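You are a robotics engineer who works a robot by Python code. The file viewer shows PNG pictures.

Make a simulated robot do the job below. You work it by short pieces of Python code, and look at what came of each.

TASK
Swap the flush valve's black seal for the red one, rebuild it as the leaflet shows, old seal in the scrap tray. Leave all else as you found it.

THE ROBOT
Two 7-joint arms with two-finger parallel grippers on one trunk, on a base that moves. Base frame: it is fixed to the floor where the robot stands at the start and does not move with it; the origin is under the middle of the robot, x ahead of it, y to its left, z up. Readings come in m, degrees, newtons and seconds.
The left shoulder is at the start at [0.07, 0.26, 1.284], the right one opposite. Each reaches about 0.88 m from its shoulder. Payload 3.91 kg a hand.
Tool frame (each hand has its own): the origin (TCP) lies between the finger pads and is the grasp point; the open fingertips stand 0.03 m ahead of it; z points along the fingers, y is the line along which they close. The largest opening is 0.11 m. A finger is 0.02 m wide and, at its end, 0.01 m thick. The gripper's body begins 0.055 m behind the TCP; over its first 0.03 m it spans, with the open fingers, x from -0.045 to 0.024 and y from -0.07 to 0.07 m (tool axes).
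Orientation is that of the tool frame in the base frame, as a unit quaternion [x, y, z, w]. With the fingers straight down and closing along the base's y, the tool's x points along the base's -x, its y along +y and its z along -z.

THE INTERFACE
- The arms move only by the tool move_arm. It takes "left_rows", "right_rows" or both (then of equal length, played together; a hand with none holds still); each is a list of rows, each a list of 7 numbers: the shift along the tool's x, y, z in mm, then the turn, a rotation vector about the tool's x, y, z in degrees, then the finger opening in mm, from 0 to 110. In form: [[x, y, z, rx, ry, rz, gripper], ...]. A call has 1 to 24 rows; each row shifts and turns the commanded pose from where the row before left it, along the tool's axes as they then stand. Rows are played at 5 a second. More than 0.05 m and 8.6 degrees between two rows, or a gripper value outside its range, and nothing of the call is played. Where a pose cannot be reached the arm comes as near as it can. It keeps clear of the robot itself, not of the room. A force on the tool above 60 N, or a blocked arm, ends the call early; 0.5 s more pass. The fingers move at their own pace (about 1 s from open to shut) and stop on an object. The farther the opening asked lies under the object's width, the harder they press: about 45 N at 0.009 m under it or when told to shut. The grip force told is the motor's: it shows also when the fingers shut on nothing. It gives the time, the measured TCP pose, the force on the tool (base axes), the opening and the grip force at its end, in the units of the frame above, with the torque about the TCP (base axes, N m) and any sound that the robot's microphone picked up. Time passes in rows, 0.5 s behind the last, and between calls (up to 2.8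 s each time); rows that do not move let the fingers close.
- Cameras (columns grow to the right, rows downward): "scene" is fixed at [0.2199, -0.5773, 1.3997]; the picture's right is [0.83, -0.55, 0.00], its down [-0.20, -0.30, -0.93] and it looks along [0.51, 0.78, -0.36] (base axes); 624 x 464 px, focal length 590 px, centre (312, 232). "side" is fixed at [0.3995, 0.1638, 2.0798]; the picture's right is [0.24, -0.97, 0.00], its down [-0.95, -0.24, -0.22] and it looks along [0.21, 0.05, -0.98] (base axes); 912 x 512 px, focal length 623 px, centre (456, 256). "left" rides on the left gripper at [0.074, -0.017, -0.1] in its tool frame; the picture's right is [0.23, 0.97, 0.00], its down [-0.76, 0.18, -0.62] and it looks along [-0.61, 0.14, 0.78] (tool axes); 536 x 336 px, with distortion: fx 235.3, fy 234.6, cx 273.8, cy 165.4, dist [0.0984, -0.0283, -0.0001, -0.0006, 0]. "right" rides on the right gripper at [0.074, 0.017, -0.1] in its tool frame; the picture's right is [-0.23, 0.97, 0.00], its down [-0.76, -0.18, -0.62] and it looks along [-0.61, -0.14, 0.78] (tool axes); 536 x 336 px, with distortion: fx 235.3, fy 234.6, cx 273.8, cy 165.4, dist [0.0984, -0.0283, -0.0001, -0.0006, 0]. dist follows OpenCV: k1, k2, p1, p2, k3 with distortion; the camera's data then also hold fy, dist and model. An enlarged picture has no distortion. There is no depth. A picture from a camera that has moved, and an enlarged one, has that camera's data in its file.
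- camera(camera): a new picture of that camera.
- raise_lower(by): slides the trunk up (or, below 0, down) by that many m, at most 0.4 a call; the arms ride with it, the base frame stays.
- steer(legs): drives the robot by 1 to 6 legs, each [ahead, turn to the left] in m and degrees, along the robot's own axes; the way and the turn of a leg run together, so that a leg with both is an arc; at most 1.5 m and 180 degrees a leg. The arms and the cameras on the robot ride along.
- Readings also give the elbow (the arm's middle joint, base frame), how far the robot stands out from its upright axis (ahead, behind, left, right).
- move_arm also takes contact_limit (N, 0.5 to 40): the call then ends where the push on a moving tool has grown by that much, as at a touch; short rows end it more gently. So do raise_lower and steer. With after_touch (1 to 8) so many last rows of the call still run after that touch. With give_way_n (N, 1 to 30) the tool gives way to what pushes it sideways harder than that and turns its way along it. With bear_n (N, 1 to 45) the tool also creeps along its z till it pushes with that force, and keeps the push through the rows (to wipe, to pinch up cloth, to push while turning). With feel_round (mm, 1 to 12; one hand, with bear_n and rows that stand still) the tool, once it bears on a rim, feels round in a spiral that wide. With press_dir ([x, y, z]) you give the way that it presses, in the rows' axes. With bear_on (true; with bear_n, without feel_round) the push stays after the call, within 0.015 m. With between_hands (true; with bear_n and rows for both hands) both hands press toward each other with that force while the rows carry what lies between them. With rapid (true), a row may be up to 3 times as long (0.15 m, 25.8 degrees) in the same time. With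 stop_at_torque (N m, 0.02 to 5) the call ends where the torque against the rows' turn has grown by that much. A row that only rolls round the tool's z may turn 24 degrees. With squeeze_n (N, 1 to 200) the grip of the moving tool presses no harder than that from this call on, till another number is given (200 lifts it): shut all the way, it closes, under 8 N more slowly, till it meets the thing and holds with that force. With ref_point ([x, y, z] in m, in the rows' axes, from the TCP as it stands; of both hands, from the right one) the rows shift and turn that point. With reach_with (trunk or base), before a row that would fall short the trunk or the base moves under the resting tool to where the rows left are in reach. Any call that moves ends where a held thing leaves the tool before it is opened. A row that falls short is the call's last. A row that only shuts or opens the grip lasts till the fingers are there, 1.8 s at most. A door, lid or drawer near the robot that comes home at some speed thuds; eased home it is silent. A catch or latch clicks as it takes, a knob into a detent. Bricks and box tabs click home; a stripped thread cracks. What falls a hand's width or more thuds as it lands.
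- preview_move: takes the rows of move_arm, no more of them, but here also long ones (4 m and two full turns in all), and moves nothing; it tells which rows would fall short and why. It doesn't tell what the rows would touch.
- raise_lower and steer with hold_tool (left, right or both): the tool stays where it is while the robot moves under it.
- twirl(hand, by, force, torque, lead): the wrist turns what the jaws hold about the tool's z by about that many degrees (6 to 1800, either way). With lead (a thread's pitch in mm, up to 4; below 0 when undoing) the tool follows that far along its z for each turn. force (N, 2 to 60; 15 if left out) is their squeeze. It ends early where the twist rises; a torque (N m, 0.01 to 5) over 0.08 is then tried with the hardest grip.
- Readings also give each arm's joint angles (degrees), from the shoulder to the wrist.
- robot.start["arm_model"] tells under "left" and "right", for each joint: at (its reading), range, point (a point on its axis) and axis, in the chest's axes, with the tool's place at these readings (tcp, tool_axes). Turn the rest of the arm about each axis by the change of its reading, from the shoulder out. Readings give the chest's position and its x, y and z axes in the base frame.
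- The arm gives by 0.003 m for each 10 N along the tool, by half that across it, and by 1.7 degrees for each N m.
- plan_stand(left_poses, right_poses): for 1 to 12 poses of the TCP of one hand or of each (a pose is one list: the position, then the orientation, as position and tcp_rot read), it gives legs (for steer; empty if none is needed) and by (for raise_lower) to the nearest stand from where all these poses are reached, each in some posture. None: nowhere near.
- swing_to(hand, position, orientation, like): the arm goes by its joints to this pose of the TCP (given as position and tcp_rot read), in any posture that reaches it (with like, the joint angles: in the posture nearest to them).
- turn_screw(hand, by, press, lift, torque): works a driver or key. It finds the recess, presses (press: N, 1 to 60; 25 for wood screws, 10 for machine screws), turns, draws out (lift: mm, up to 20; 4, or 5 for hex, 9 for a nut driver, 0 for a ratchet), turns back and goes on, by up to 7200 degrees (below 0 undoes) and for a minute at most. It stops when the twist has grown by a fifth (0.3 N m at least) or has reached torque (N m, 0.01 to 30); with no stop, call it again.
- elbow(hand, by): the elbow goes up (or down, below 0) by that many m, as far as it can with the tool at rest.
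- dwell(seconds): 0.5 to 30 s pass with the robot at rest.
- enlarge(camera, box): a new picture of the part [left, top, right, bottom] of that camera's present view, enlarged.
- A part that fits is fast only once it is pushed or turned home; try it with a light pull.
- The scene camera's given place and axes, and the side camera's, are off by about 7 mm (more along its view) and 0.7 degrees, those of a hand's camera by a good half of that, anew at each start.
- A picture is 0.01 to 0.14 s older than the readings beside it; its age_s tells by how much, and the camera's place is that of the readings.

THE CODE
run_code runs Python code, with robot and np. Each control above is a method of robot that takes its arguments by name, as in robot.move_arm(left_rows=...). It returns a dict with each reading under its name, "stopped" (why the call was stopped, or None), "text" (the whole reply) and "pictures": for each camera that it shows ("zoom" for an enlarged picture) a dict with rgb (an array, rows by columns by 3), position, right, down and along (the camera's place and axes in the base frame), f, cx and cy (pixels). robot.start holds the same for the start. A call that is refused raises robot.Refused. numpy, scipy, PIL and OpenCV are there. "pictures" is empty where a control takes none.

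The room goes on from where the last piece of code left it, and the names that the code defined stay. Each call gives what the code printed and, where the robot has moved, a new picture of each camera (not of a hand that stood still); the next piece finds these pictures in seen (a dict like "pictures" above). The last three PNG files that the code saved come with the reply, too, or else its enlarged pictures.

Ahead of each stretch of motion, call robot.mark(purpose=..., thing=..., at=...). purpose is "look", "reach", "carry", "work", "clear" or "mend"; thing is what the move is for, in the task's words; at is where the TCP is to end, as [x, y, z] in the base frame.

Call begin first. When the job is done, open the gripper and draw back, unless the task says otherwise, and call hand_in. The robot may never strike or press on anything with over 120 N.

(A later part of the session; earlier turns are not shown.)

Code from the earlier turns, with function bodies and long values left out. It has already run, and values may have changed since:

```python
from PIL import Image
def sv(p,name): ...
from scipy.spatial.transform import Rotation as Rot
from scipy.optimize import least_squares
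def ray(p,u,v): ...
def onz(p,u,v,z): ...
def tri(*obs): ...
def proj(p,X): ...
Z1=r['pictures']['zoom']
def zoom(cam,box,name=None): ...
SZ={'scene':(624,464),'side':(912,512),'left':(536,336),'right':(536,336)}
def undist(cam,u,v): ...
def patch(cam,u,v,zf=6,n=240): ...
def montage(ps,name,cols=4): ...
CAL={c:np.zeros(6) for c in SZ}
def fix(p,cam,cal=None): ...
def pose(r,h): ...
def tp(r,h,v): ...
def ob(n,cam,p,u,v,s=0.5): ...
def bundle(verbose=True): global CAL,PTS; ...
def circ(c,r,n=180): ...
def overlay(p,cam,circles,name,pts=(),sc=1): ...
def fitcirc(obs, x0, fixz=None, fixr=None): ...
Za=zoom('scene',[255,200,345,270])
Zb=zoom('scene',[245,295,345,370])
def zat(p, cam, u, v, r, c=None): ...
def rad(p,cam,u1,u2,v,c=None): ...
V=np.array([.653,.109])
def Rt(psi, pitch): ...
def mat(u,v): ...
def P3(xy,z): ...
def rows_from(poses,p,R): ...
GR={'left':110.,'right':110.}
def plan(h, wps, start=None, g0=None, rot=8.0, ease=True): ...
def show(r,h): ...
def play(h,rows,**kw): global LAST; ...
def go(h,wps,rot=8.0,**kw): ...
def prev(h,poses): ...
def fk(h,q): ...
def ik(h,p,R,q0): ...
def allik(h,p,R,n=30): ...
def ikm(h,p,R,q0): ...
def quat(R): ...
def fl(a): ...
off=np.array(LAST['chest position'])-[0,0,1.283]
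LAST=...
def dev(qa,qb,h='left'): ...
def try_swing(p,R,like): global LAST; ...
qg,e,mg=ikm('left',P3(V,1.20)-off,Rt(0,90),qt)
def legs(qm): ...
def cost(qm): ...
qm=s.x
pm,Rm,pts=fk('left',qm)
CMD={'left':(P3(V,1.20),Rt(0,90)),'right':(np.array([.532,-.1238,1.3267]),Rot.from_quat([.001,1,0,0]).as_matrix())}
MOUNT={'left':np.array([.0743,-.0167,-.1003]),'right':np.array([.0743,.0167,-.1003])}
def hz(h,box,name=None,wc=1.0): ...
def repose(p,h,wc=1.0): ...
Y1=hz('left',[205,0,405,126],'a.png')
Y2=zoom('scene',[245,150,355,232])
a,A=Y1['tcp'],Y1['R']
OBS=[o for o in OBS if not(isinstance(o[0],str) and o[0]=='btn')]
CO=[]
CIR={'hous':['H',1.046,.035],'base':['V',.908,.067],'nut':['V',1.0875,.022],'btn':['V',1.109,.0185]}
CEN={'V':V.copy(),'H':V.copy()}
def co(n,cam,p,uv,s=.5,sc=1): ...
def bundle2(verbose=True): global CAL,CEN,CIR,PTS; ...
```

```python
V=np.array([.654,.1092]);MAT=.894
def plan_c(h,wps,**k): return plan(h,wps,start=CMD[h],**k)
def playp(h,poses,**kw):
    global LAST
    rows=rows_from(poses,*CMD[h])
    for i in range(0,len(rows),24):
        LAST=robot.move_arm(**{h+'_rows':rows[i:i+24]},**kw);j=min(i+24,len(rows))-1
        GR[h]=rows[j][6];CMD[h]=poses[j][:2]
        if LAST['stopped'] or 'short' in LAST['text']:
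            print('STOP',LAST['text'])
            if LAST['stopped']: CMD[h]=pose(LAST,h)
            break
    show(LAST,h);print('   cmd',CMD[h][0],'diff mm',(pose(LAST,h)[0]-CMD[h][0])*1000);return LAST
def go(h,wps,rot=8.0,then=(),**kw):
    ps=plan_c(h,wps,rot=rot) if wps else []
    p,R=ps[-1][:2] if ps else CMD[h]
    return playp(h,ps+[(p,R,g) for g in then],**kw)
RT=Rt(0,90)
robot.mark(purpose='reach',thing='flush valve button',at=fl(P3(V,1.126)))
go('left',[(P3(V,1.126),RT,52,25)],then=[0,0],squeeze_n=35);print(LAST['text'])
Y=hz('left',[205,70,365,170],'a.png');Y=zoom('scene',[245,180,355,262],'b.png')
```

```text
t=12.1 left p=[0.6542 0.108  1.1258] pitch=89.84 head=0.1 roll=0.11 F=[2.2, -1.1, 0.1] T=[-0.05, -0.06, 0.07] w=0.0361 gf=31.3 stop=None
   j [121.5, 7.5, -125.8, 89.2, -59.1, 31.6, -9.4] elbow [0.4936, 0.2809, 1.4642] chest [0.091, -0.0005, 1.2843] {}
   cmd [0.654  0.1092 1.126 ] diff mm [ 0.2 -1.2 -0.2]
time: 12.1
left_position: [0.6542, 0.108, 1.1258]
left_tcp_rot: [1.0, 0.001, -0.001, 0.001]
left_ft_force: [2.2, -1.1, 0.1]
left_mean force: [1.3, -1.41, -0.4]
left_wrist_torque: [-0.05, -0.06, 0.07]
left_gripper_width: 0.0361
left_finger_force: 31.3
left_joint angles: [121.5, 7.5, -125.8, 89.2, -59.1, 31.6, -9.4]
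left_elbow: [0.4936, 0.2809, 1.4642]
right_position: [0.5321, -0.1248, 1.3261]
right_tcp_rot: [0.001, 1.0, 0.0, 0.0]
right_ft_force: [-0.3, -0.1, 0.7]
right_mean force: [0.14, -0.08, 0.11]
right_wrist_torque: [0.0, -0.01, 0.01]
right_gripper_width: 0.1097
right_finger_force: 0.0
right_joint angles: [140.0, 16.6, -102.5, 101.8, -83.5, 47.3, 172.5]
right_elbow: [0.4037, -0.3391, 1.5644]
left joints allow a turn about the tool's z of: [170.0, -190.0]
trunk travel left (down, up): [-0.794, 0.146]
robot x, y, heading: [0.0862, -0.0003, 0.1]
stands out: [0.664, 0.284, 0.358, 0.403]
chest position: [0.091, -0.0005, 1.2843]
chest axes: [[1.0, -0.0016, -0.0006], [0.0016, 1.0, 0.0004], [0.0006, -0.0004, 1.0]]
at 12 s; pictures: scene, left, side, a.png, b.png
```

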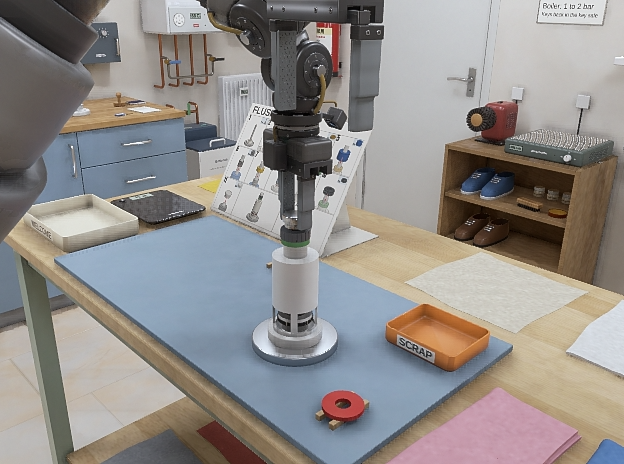

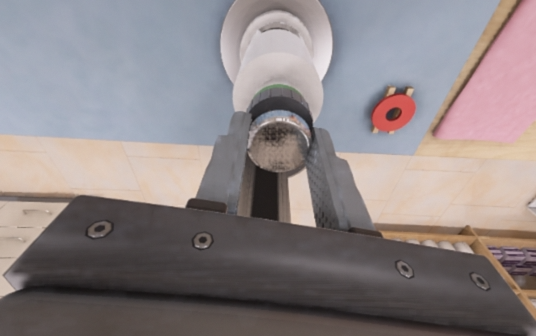

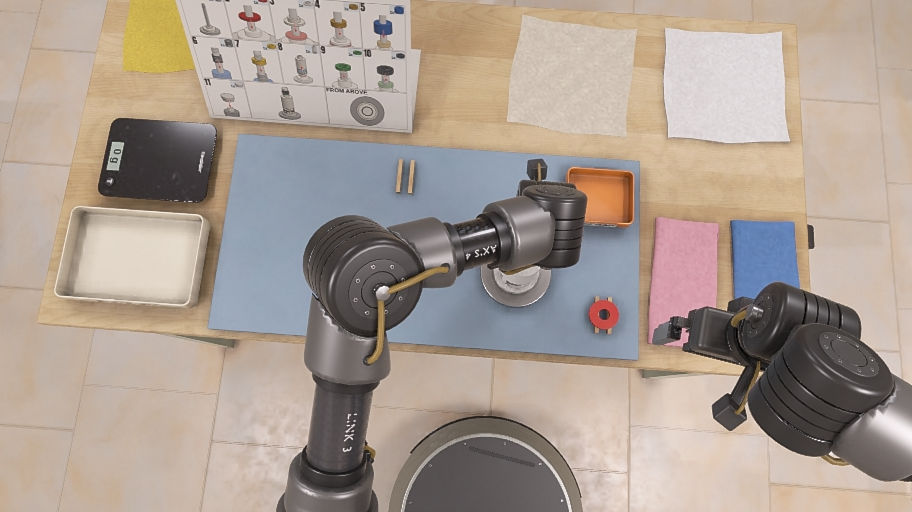

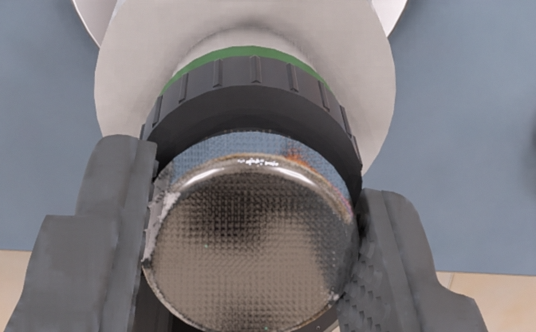

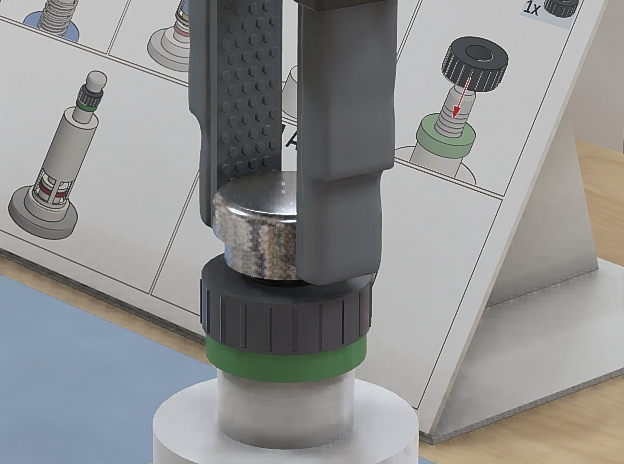

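```python
YB0=hz('left',[205,70,365,170],'a.png');ZB0=Y
robot.mark(purpose='work',thing='flush valve button',at=fl(P3(V,1.15)))
go('left',[(P3(V,1.134),RT,0,3),(P3(V,1.15),RT,0,6)],contact_limit=28);print(LAST['text'])
YB1=hz('left',[205,70,365,170],'a.png');Y=zoom('scene',[245,180,355,262],'b.png')
```

```text
t=13.8 left p=[0.6544 0.109  1.1495] pitch=89.84 head=0.1 roll=0.11 F=[0.7, 0.7, 0.3] T=[-0.01, 0.01, 0.02] w=0.0361 gf=31.4 stop=None
   j [124.0, 7.5, -125.2, 88.6, -60.8, 34.5, -10.4] elbow [0.4852, 0.2823, 1.4825] chest [0.0905, -0.0001, 1.2843] {'heard': 'pop'}
   cmd [0.654  0.1092 1.15  ] diff mm [ 0.4 -0.2 -0.5]
time: 13.8
left_position: [0.6544, 0.109, 1.1495]
left_tcp_rot: [1.0, 0.001, -0.001, 0.001]
left_ft_force: [0.7, 0.7, 0.3]
left_wrist_torque: [-0.01, 0.01, 0.02]
left_gripper_width: 0.0361
left_finger_force: 31.4
left_joint angles: [124.0, 7.5, -125.2, 88.6, -60.8, 34.5, -10.4]
left_elbow: [0.4852, 0.2823, 1.4825]
right_position: [0.5316, -0.1244, 1.3262]
right_tcp_rot: [0.001, 1.0, 0.0, 0.0]
right_ft_force: [0.8, -0.7, -0.6]
right_wrist_torque: [-0.01, 0.0, -0.02]
right_gripper_width: 0.1097
right_finger_force: 0.1
right_joint angles: [140.0, 16.6, -102.5, 101.8, -83.5, 47.3, 172.5]
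right_elbow: [0.4023, -0.3419, 1.5645]
left joints allow a turn about the tool's z of: [170.0, -190.0]
trunk travel left (down, up): [-0.794, 0.146]
robot x, y, heading: [0.0862, -0.0003, 0.1]
stands out: [0.663, 0.284, 0.359, 0.402]
chest position: [0.0905, -0.0001, 1.2843]
chest axes: [[1.0, -0.0015, -0.0002], [0.0015, 1.0, 0.0], [0.0002, 0.0, 1.0]]
heard: pop
at 14 s; pictures: scene, left, side, a.png, b.png
```

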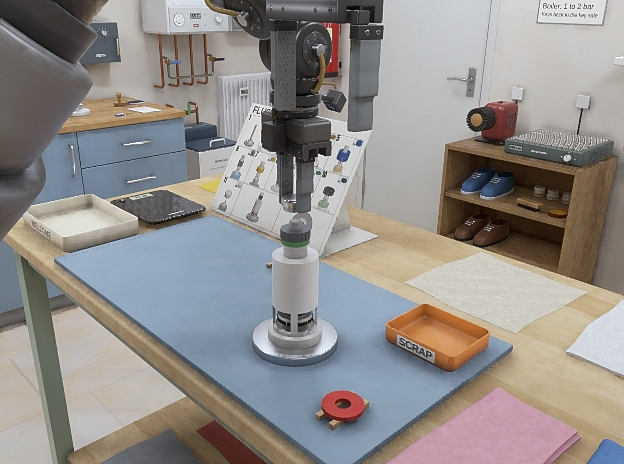

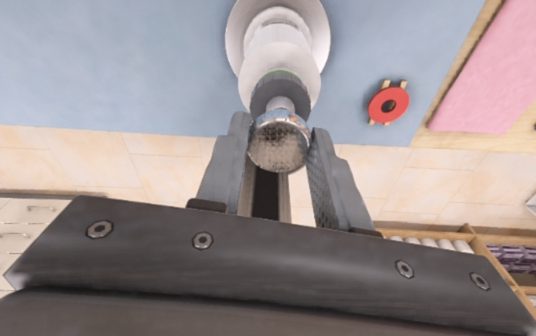

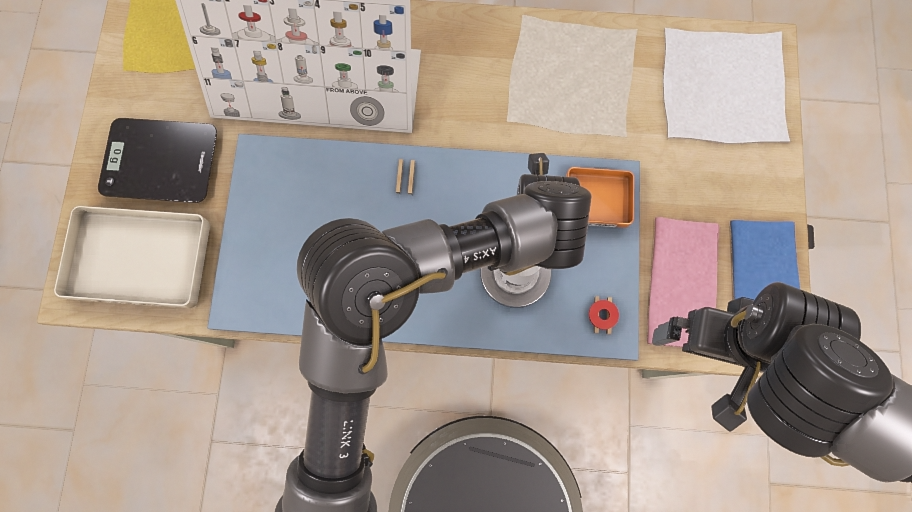

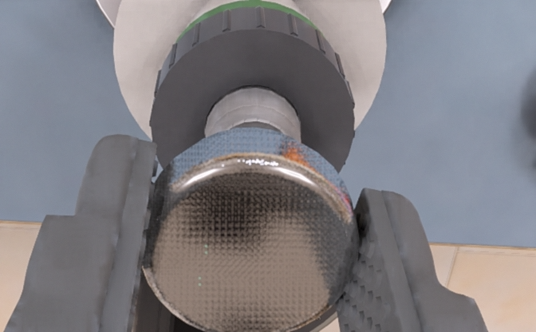

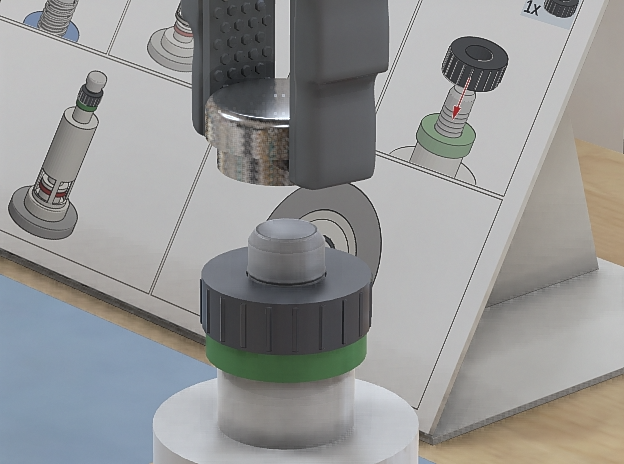

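```python
ZS=Y
print('stem r',rad(ZS,'scene',248,326,260),'tip',rad(ZS,'scene',257,317,230),'z',zat(ZS,'scene',287,240,.0077),zat(ZS,'scene',287,253,.01),zat(ZS,'scene',287,284,.01))
PK={'button':np.array([.69,.385]),'nut':np.array([.70,.32]),'green':np.array([.71,.255])}
b=PK['button']
robot.mark(purpose='carry',thing='flush valve button',at=fl(P3(b,.928)))
prev('left',[(P3([.68,.25],1.16),RT),(P3(b,1.02),RT),(P3(b,.928),RT)])
go('left',[(P3([.675,.27],1.165),RT,0,42,.07),(P3(b,1.02),RT,0,42,.05),(P3(b,.935),RT,0,30)])
go('left',[(P3(b,.9255),RT,0,2)],contact_limit=3)
```

```text
stem r [10.03  0.3 ] tip [7.69 0.29] z 1.0997 1.097 1.0885
every row is in reach
t=16.9 left p=[0.6913 0.3855 0.9349] pitch=89.84 head=0.1 roll=0.11 F=[0.5, -0.3, 0.0] T=[0.02, -0.03, 0.01] w=0.0361 gf=31.5 stop=None
   j [95.9, 35.1, -124.6, 72.3, -61.4, 13.7, -50.6] elbow [0.4894, 0.4563, 1.3009] chest [0.0912, 0.001, 1.2843] {}
   cmd [0.69  0.385 0.935] diff mm [ 1.3  0.5 -0.1]
STOP time: 18.7
left_position: [0.6901, 0.385, 0.9264]
left_tcp_rot: [1.0, 0.001, -0.001, 0.001]
left_ft_force: [-0.5, 0.2, 1.3]
left_wrist_torque: [0.03, 0.0, 0.0]
left_gripper_width: 0.0361
left_finger_force: 31.5
left_joint angles: [95.2, 35.1, -124.5, 72.3, -60.9, 13.3, -50.6]
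left_elbow: [0.4856, 0.4552, 1.2958]
right_position: [0.5322, -0.1244, 1.3269]
right_tcp_rot: [0.001, 1.0, 0.0, 0.0]
right_ft_force: [-0.1, -0.6, -1.4]
right_wrist_torque: [-0.01, -0.01, 0.04]
right_gripper_width: 0.1097
right_finger_force: 0.0
right_joint angles: [139.9, 16.7, -102.4, 101.9, -83.5, 47.2, 172.6]
right_elbow: [0.4023, -0.3419, 1.5645]
left joints allow a turn about the tool's z of: [130.0, -230.0]
trunk travel left (down, up): [-0.795, 0.145]
robot x, y, heading: [0.0862, -0.0003, 0.1]
stands out: [0.699, 0.284, 0.539, 0.402]
chest position: [0.0912, 0.001, 1.2842]
chest axes: [[1.0, -0.0015, -0.0001], [0.0015, 1.0, 0.0], [0.0001, 0.0, 1.0]]
stopped in row 5 (left hand): the force on the tool changed by as much as was asked; the commanded pose now lies on the row's line, as far along as the tool got
t=18.7 left p=[0.6901 0.385  0.9264] pitch=89.84 head=0.1 roll=0.11 F=[-0.5, 0.2, 1.3] T=[0.03, 0.0, 0.0] w=0.0361 gf=31.5 stop=stopped in row 5 (left hand): the force on the tool changed by as much as was asked; the commanded pose now lies on the row's line, as far along as the tool got
   j [95.2, 35.1, -124.5, 72.3, -60.9, 13.3, -50.6] elbow [0.4856, 0.4552, 1.2958] chest [0.0912, 0.001, 1.2842] {}
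   cmd [0.6901 0.385  0.9264] diff mm [0. 0. 0.]
at 19 s; pictures: scene, left, side
```

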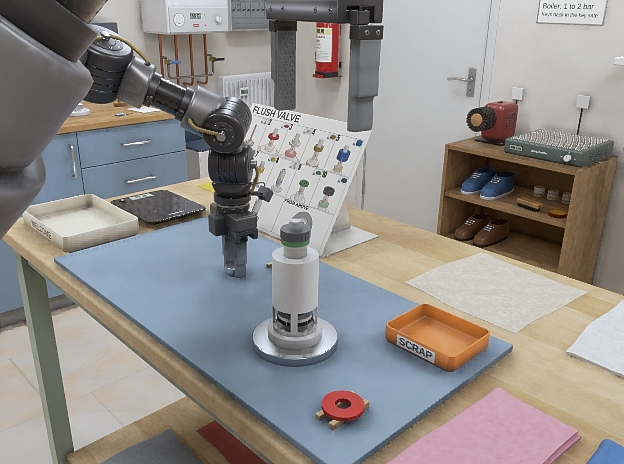

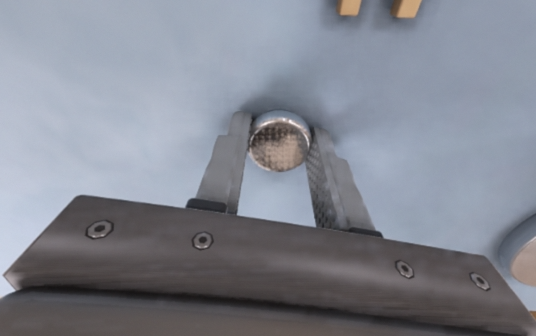

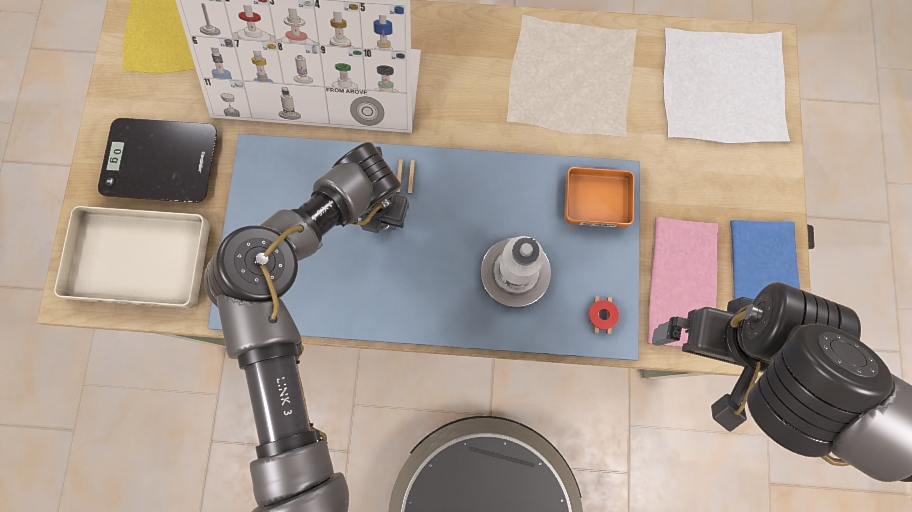

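```python
import re
def playp(h,poses,**kw):
    global LAST
    rows=rows_from(poses,*CMD[h])
    for i in range(0,len(rows),24):
        c0=CMD[h]
        LAST=robot.move_arm(**{h+'_rows':rows[i:i+24]},**kw);j=min(i+24,len(rows))-1
        GR[h]=rows[j][6];CMD[h]=poses[j][:2]
        if LAST['stopped']:
            m=re.search(r'row (\d+)',LAST['stopped']);k=i+int(m.group(1))-1 if m else j
            a=poses[k-1][0] if k>i else c0[0];b=poses[k][0];p=pose(LAST,h)[0];d=b-a
            if np.linalg.norm(d)>1e-6: d=d/np.linalg.norm(d);CMD[h]=(a+d*((p-a)@d),poses[k][1])
            else: CMD[h]=poses[k][:2]
            GR[h]=rows[k][6];break
        ex=[l for l in LAST['text'].split('\n') if 'short' in l or 'reach' in l]
        if ex: print('!!',ex);break
    show(LAST,h);print('   cmd',CMD[h][0],'diff mm',(pose(LAST,h)[0]-CMD[h][0])*1000,'meanF',LAST.get(h+'_mean force'));return LAST
CMD['left']=(P3(b,.9266),RT)
PZ={'button':.9268}
robot.mark(purpose='clear',thing='flush valve button',at=fl(P3(b,.97)))
go('left',[],then=[56])
robot.mark(purpose='reach',thing='flush valve nut',at=fl(P3(V,1.1065)))
go('left',[(P3(b,1.03),RT,58,40,.05),(P3([.675,.26],1.17),RT,60,45,.07),(P3(V,1.165),RT,60,42,.025),(P3(V,1.1065),RT,56,22)],then=[0,0],squeeze_n=45)
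YN0=hz('left',[205,70,365,170],'a.png');ZN0=zoom('scene',[235,190,365,365],'b.png')
```

```text
t=19.2 left p=[0.6903 0.3851 0.9261] pitch=89.84 head=0.1 roll=0.11 F=[-0.7, -0.6, 0.2] T=[0.01, 0.02, -0.01] w=0.0562 gf=0.1 stop=None
   j [95.1, 35.1, -124.5, 72.2, -60.9, 13.3, -50.6] elbow [0.4856, 0.4552, 1.2958] chest [0.0913, 0.0011, 1.2842] {}
   cmd [0.69   0.385  0.9266] diff mm [ 0.3  0.1 -0.5] meanF [0.12, 0.38, -0.04]
t=23.4 left p=[0.6542 0.1088 1.1074] pitch=89.89 head=0.0 roll=0.11 F=[-1.3, -0.3, 0.2] T=[-0.19, 0.07, 0.0] w=0.0419 gf=44.8 stop=None
   j [114.6, 10.1, -116.5, 88.0, -68.8, 24.9, -13.1] elbow [0.5089, 0.2962, 1.4343] chest [0.0923, -0.0009, 1.2856] {}
   cmd [0.654  0.1092 1.1065] diff mm [ 0.2 -0.4  0.9] meanF [-0.95, -1.6, 0.64]
at 23 s; pictures: scene, left, side, a.png, b.png
```

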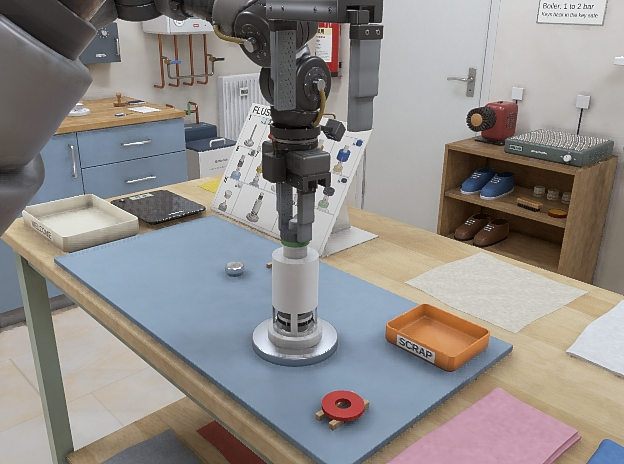

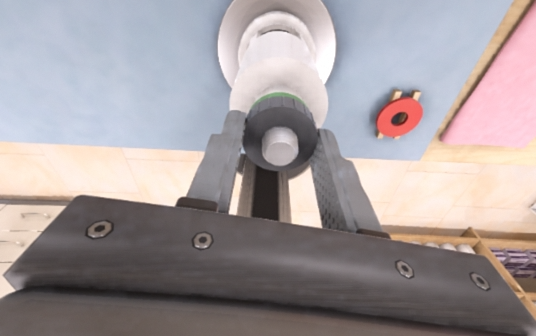

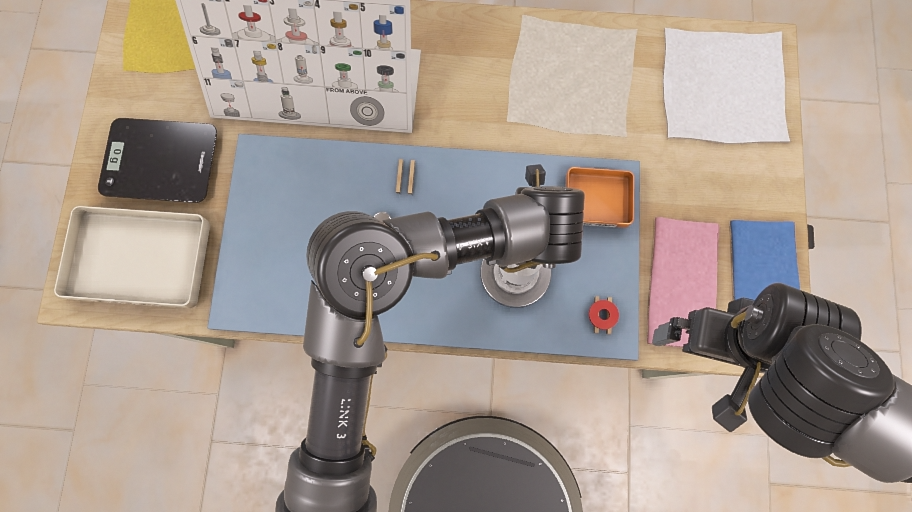

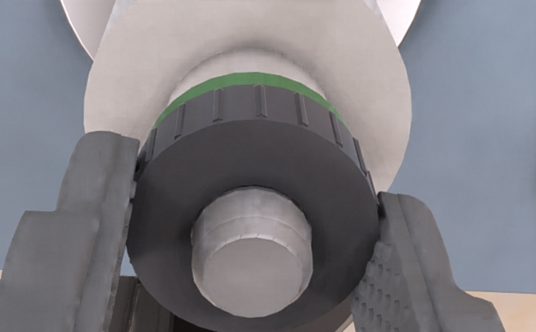

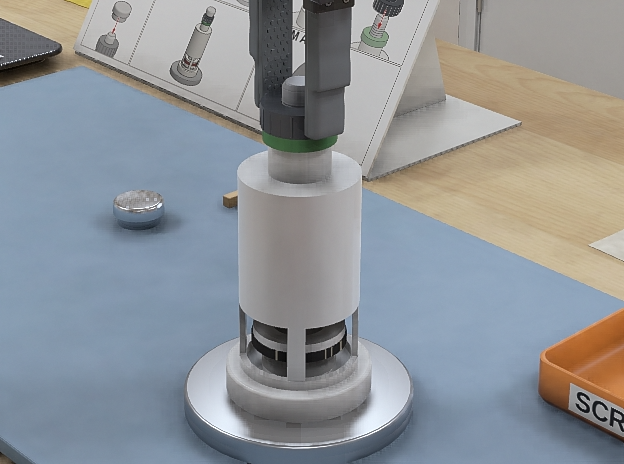

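```python
robot.mark(purpose='work',thing='flush valve nut',at=fl(P3(V,1.108)))
ang=np.cumsum([6,10,14,20,20,20])
ps=[(P3(V,1.1065+.003*a/360),Rt(a,90),0) for a in ang]
playp('left',ps,stop_at_torque=2.0);print(LAST['text'])
YN1=hz('left',[205,70,365,170],'a.png');ZN1=zoom('scene',[235,190,365,365],'b.png')
```

```text
t=25.1 left p=[0.6545 0.1072 1.1069] pitch=89.49 head=90.0 roll=0.16 F=[0.2, -6.6, 0.3] T=[-0.04, -0.1, -0.04] w=0.0419 gf=44.6 stop=None
   j [113.8, 10.7, -114.9, 87.8, -70.0, 24.1, 76.4] elbow [0.512, 0.2999, 1.4261] chest [0.093, -0.0024, 1.285] {}
   cmd [0.654  0.1092 1.1073] diff mm [ 0.5  -2.   -0.35] meanF None
time: 25.1
left_position: [0.6545, 0.1072, 1.1069]
left_tcp_rot: [0.707, 0.707, -0.002, 0.004]
left_ft_force: [0.2, -6.6, 0.3]
left_wrist_torque: [-0.04, -0.1, -0.04]
left_gripper_width: 0.0419
left_finger_force: 44.6
left_joint angles: [113.8, 10.7, -114.9, 87.8, -70.0, 24.1, 76.4]
left_elbow: [0.512, 0.2999, 1.4261]
right_position: [0.5315, -0.127, 1.3256]
right_tcp_rot: [0.001, 1.0, 0.0, 0.0]
right_ft_force: [0.0, -0.2, -0.3]
right_wrist_torque: [0.01, 0.04, 0.01]
right_gripper_width: 0.1097
right_finger_force: 0.1
right_joint angles: [139.8, 16.7, -102.4, 102.1, -83.4, 47.0, 172.9]
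right_elbow: [0.4076, -0.3408, 1.5651]
left joints allow a turn about the tool's z of: [260.0, -100.0]
trunk travel left (down, up): [-0.795, 0.145]
robot x, y, heading: [0.0862, -0.0003, 0.1]
stands out: [0.619, 0.284, 0.375, 0.404]
chest position: [0.093, -0.0024, 1.285]
chest axes: [[1.0, -0.0017, -0.0003], [0.0017, 1.0, 0.0011], [0.0003, -0.0011, 1.0]]
at 25 s; pictures: scene, left, side, a.png, b.png
```

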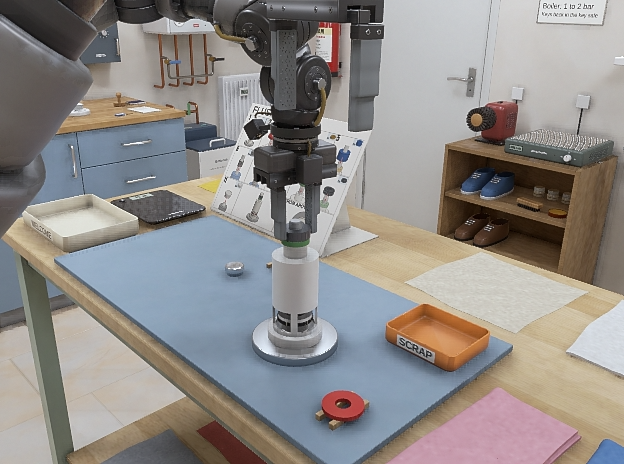

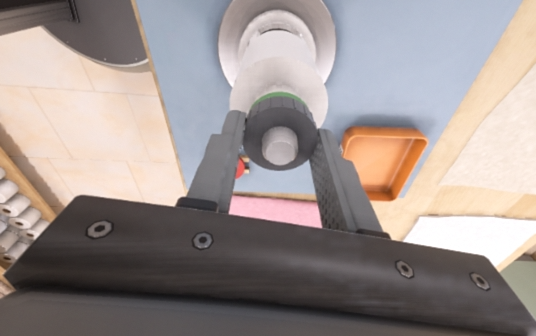

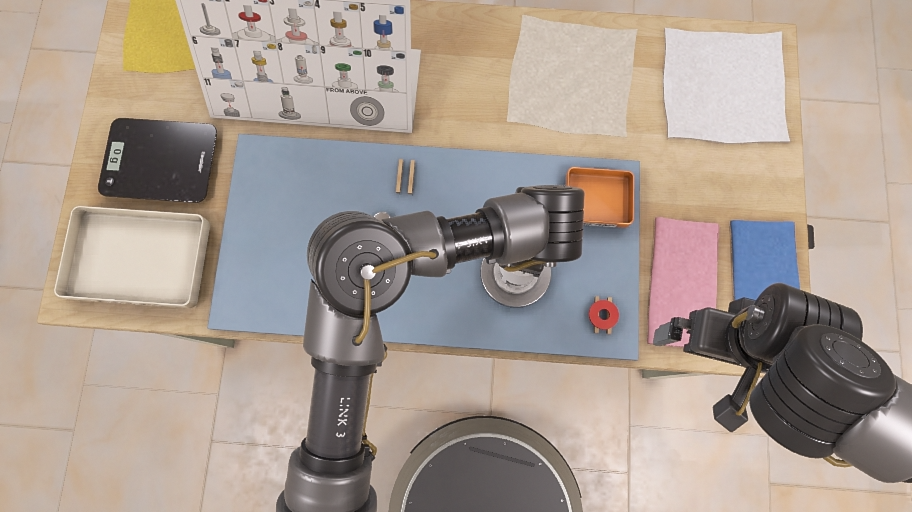

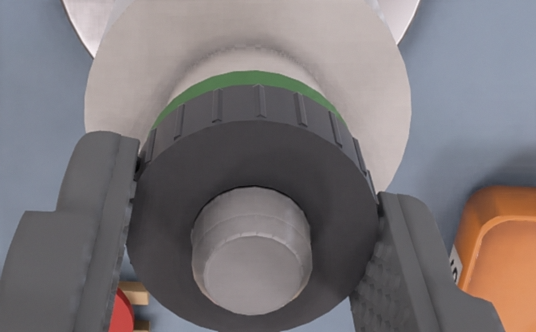

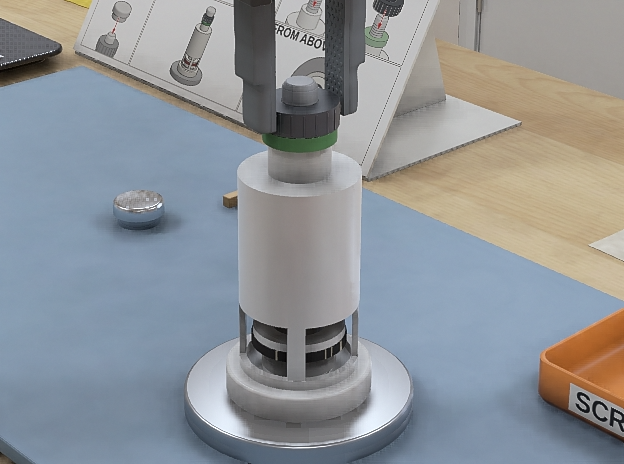

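```python
ZN2=zoom('scene',[255,200,345,270],'c.png')
def up(p,name,box=None,sc=2):
    im=Image.fromarray(p['rgb']);im=im.resize((im.width*sc,im.height*sc),Image.BICUBIC);im.save(name)
up(YN0,'a.png');up(YN1,'b.png');print(YN0['tcp'],YN1['tcp'])
```

```text
[0.6534 0.1093 1.1072] [0.6541 0.1079 1.1075]
at 25 s; pictures: c.png, a.png, b.png
```

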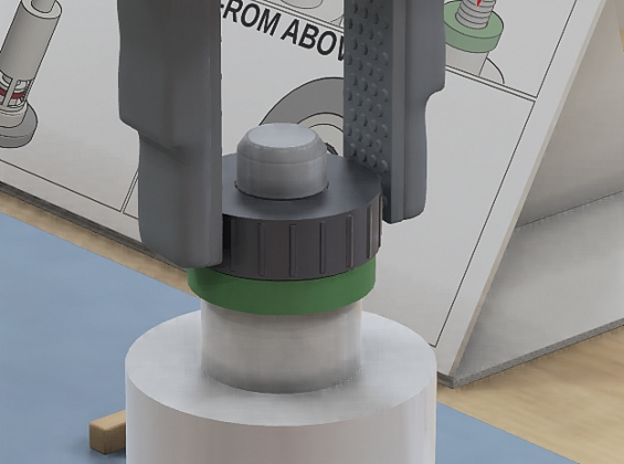

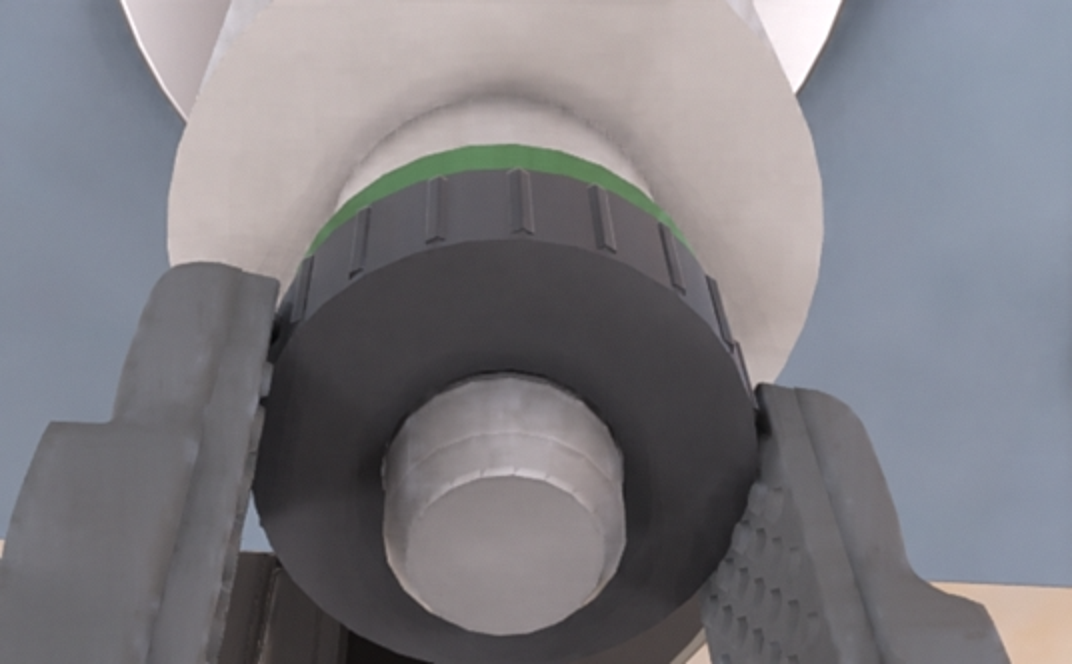

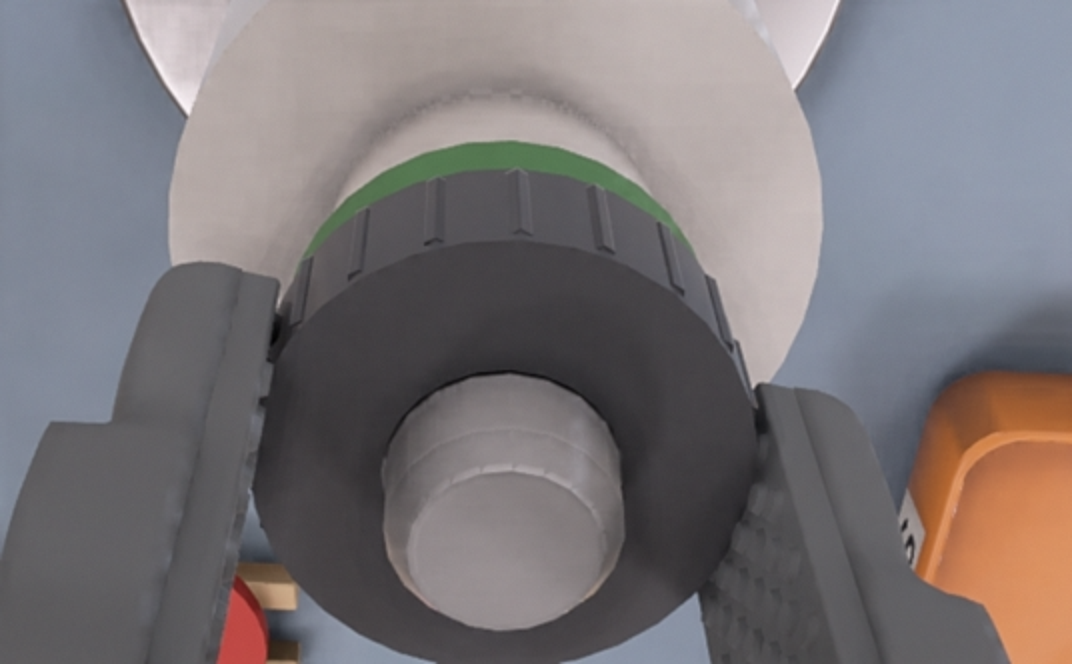

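```python
def half(l,s=2): return [(u/s,v/s) for u,v in l]
for Yp,uv,tip in[(YN0,[(505,240),(254,470),(756,470),(330,305),(680,300),(330,615),(680,612)],[(505,476),(505,635),(407,552),(603,552)]),(YN1,[(505,241),(254,470),(756,470),(330,306),(680,301)],[(505,472),(505,631),(407,548),(603,548)])]:
    x,r=fitcirc([(Yp,'left',half(uv))],[.654,.109,1.0875,.022],fixr=.0219);print('nut',x,r,Yp['R'].T@(x[:3]-Yp['tcp'])*1000)
    x,r=fitcirc([(Yp,'left',half(tip))],[.654,.109,1.1,.0077],fixz=1.0995);print('tip',x,r,Yp['R'].T@(x[:3]-Yp['tcp'])*1000)
def colprof(p,u,v0,v1): 
    g=p['rgb'][v0:v1,u-4:u+5].astype(float).mean(1);d=np.linalg.norm(np.diff(g,axis=0),axis=1);i=d.argmax();w=d[max(i-2,0):i+3];return v0+.5+(np.arange(max(i-2,0),i+3)[:len(w)]@w)/w.sum()
print(colprof(Za,278,275,292),colprof(ZN2,278,270,290))
print(zat(Za,'scene',278,colprof(Za,278,275,292),.022),zat(ZN2,'scene',278,colprof(ZN2,278,270,290),.022),zat(ZN2,'scene',278,221,.022))
```

```text
nut [0.654  0.1095 1.0881 0.0219] [ 0.2 -0.1 -0.2 -0.  -0.1  0.   0.2] [ 0.6796 -0.1702 19.1244]
tip [0.6537 0.1097 1.0995 0.008 ] [-0. -0.  0.  0.] [ 0.3182 -0.3345  7.6772]
nut [0.6544 0.1081 1.0873 0.0219] [ 0.1  0.   0.  -0.1 -0.1] [ 0.4595  0.2541 20.1972]
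tip [0.6541 0.1085 1.0995 0.008 ] [ 0.  0. -0. -0.] [ 0.6773 -0.0592  7.9717]
284.22587737086684 280.7321215760313
1.0737 1.0745 1.0884
at 25 s; pictures: none, as the robot has not moved
```

```python
robot.mark(purpose='work',thing='flush valve nut',at=fl(P3(V,1.118)))
LAST=robot.twirl(hand='left',by=-900,force=25,lead=-3);print(LAST['text'])
CMD['left']=pose(LAST,'left')
YN2=hz('left',[205,70,365,170],'a.png');ZN3=zoom('scene',[255,190,345,260],'b.png')
```

```text
time: 96.6
left_position: [0.6535, 0.1084, 1.1145]
left_tcp_rot: [0.708, 0.706, 0.004, -0.002]
left_ft_force: [-0.4, 0.5, 0.1]
left_mean force: [0.04, 0.08, 0.11]
left_wrist_torque: [-0.02, 0.0, -0.01]
left_gripper_width: 0.064
left_finger_force: 0.0
left_joint angles: [109.6, 11.4, -105.4, 84.8, -80.7, 19.9, 72.2]
left_elbow: [0.5206, 0.3046, 1.4033]
right_position: [0.5322, -0.1242, 1.3276]
right_tcp_rot: [0.001, 1.0, 0.0, 0.0]
right_ft_force: [-0.7, 0.0, 0.3]
right_mean force: [0.17, -0.01, 0.03]
right_wrist_torque: [0.01, -0.01, 0.0]
right_gripper_width: 0.1097
right_finger_force: 0.0
right_joint angles: [140.0, 16.6, -102.6, 101.6, -83.6, 47.2, 172.2]
right_elbow: [0.4048, -0.339, 1.5664]
trunk travel left (down, up): [-0.795, 0.145]
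robot x, y, heading: [0.0862, -0.0003, 0.1]
stands out: [0.619, 0.284, 0.377, 0.402]
chest position: [0.0913, -0.0004, 1.2846]
chest axes: [[1.0, -0.0015, -0.0002], [0.0015, 1.0, 0.0], [0.0002, 0.0, 1.0]]
fingers rolled: -900.0
strokes: 6
at 97 s; pictures: scene, left, side, a.png, b.png
```

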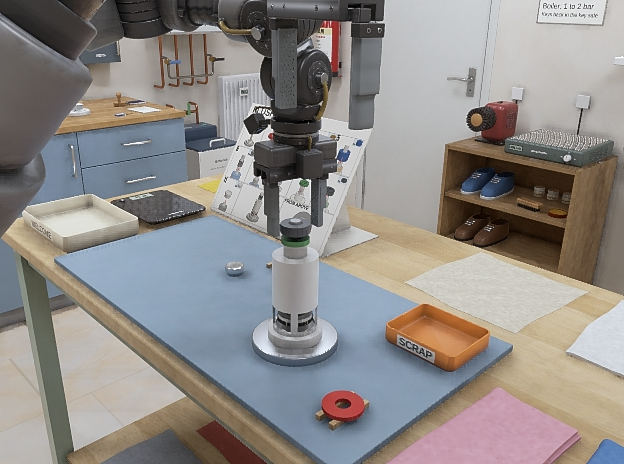

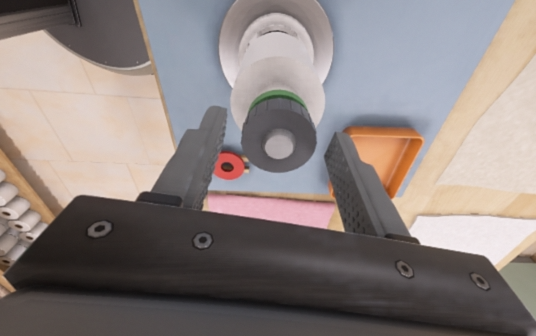

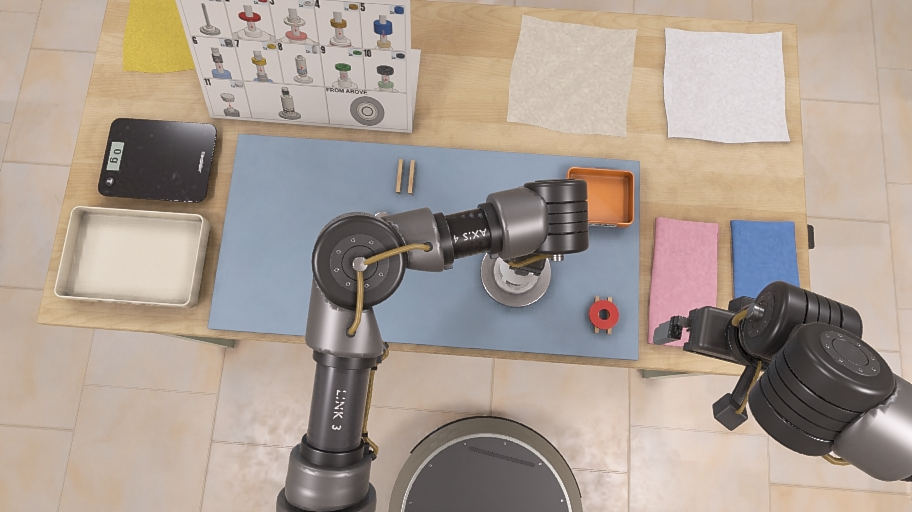

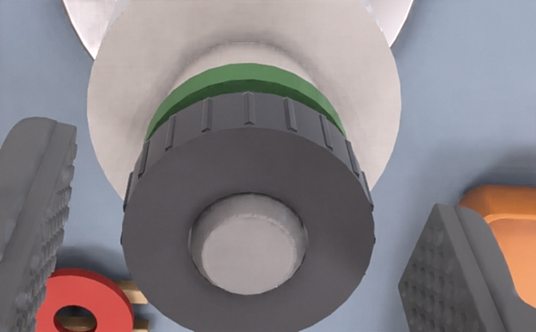

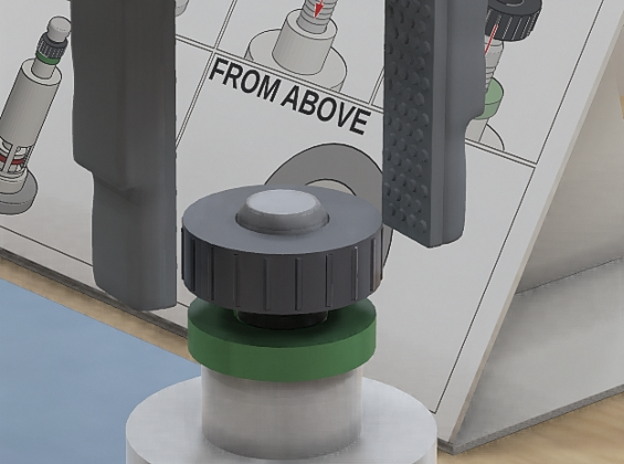

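```python
print(zat(ZN3,'scene',278,colprof(ZN3,278,305,322),.022))
robot.mark(purpose='work',thing='flush valve nut',at=fl(P3(V,1.125)))
LAST=robot.twirl(hand='left',by=-1500,force=25,lead=-3);print(LAST['text'])
CMD['left']=pose(LAST,'left')
YN3=hz('left',[205,70,365,170],'a.png');ZN4=zoom('scene',[255,190,345,260],'b.png')
```

```text
1.0821
time: 115.2
left_position: [0.6536, 0.1098, 1.122]
left_tcp_rot: [0.085, 0.996, 0.001, -0.003]
left_ft_force: [-0.7, 0.1, 0.1]
left_wrist_torque: [0.01, 0.01, 0.0]
left_gripper_width: 0.042
left_finger_force: 22.1
left_joint angles: [111.4, 11.1, -107.6, 84.9, -78.9, 22.4, 152.9]
left_elbow: [0.512, 0.3046, 1.4159]
right_position: [0.5322, -0.1242, 1.3276]
right_tcp_rot: [0.001, 1.0, 0.0, 0.0]
right_ft_force: [0.1, -0.3, -0.3]
right_wrist_torque: [-0.01, 0.01, 0.04]
right_gripper_width: 0.1097
right_finger_force: 0.0
right_joint angles: [139.9, 16.7, -102.6, 101.8, -83.5, 47.1, 172.4]
right_elbow: [0.4028, -0.3408, 1.5668]
trunk travel left (down, up): [-0.795, 0.145]
robot x, y, heading: [0.0862, -0.0003, 0.1]
stands out: [0.612, 0.284, 0.377, 0.402]
chest position: [0.0911, -0.0005, 1.2856]
chest axes: [[1.0, -0.0015, -0.0002], [0.0015, 1.0, 0.0001], [0.0002, -0.0001, 1.0]]
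fingers rolled: -260.0
strokes: 2
stopped: it has come off its thread and is still held
at 115 s; pictures: scene, left, side, a.png, b.png
```

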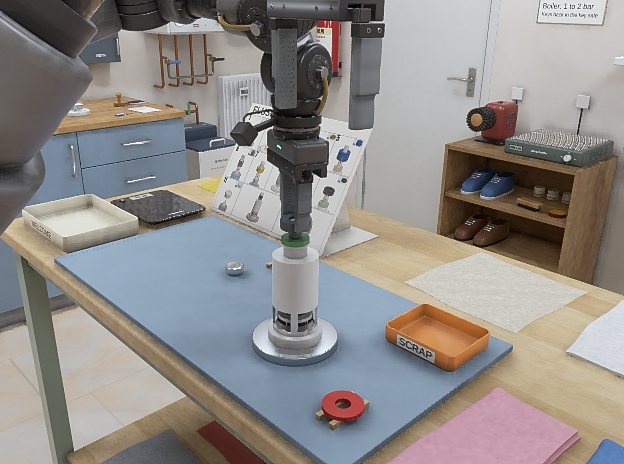

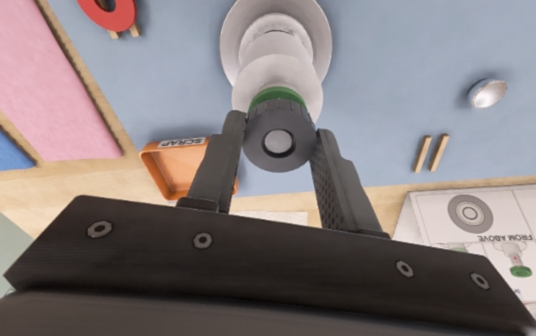

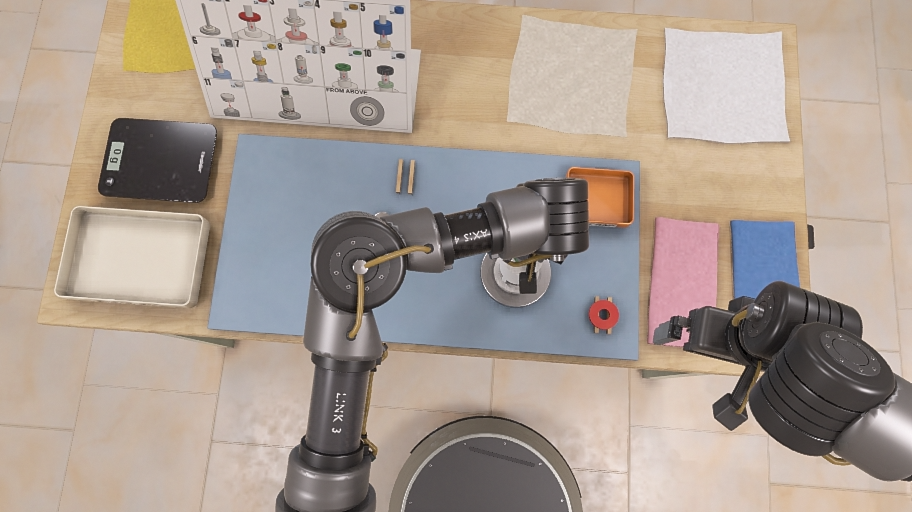

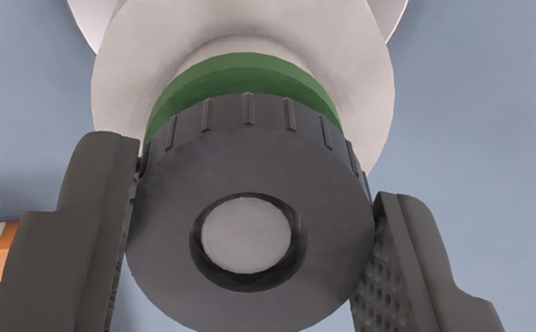

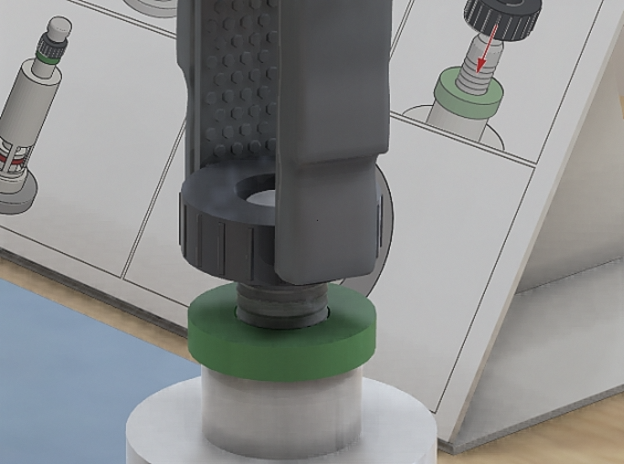

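```python
def est(h):
    a,A=pose(LAST,h);p=robot.camera(camera=h)['pictures'][h];return (a+p['position']-A@MOUNT[h])/2,A
def head(R): return np.degrees(np.arctan2(R[0,1],-R[1,1]))
CMD['left']=est('left');GR['left']=0;p0,R0=CMD['left'];print(p0,head(R0))
zb=zat(ZN4,'scene',245,276,.0208);print('nut bottom',zb,p0[2]-zb)
b=PK['nut'];zt=.8932+.0325
robot.mark(purpose='carry',thing='flush valve nut',at=fl(P3(b,zt)))
go('left',[(P3(p0,1.15),R0,0,12,.008),(P3([.68,.235],1.16),Rt(135,90),0,42,.06),(P3(b,1.02),Rt(100,90),0,42,.05),(P3(b,zt+.007),Rt(90,90),0,30)])
go('left',[(P3(b,zt-.003),Rt(90,90),0,2)],contact_limit=3)
```

```text
[0.6538 0.1096 1.1225] 170.24397694921564
nut bottom 1.0905 0.03198489268462068
t=118.7 left p=[0.7014 0.3191 0.9311] pitch=89.89 head=90.2 roll=-0.08 F=[0.5, -0.6, -0.5] T=[0.0, 0.0, -0.02] w=0.0417 gf=43.6 stop=None
   j [94.7, 28.1, -123.6, 72.3, -61.2, 13.1, 46.4] elbow [0.5067, 0.4168, 1.2971] chest [0.0921, 0.0001, 1.288] {}
   cmd [0.7    0.32   0.9327] diff mm [ 1.4 -0.9 -1.6] meanF None
t=119.9 left p=[0.7015 0.3186 0.929 ] pitch=89.84 head=90.2 roll=-0.16 F=[-0.1, -0.3, 0.1] T=[0.01, 0.01, -0.02] w=0.0417 gf=43.8 stop=stopped in row 4 (left hand): the force on the tool changed by as much as was asked; the commanded pose now lies on the row's line, as far along as the tool got
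   j [94.4, 28.0, -123.5, 72.0, -61.1, 13.1, 46.4] elbow [0.5097, 0.4159, 1.2957] chest [0.0922, 0.0002, 1.2879] {}
   cmd [0.7   0.32  0.929] diff mm [ 1.5 -1.4  0. ] meanF None
at 120 s; pictures: scene, left, side
```

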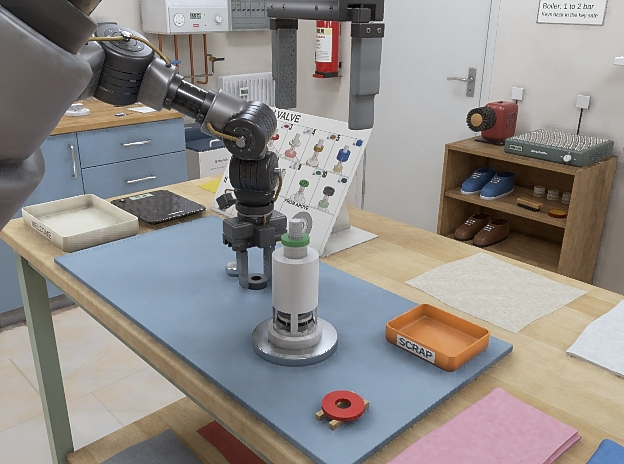

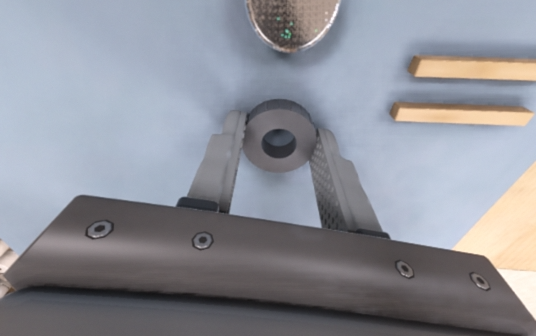

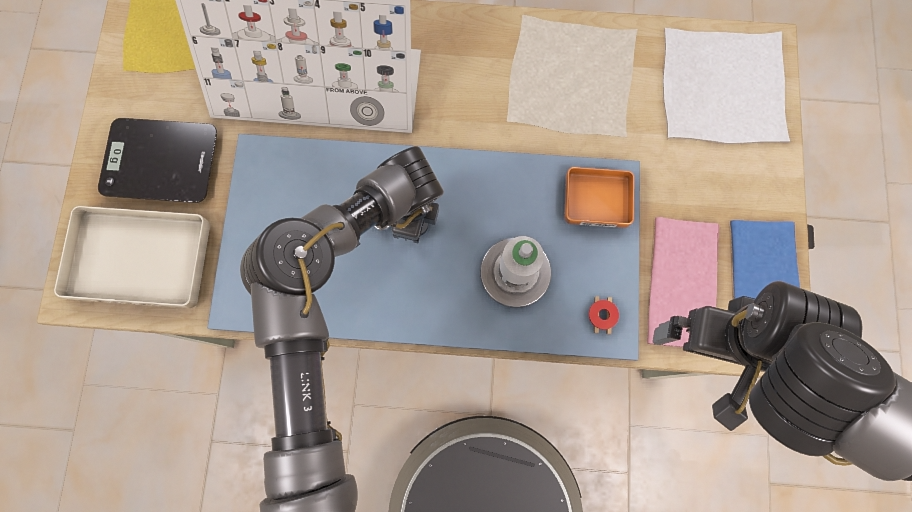

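```python
Zq=zoom('scene',[205,235,305,305],'a.png');Yq=hz('left',[205,70,365,170],'b.png')
p,R=est('left');print(p)
overlay(Zq,'scene',[(P3(p,MAT),.022),(P3(p,MAT+.0135),.022),(P3(PK['button'],MAT),.016)],'a.png',sc=2)
```

```text
[0.7004 0.3178 0.9286]
at 120 s; pictures: b.png, a.png
```

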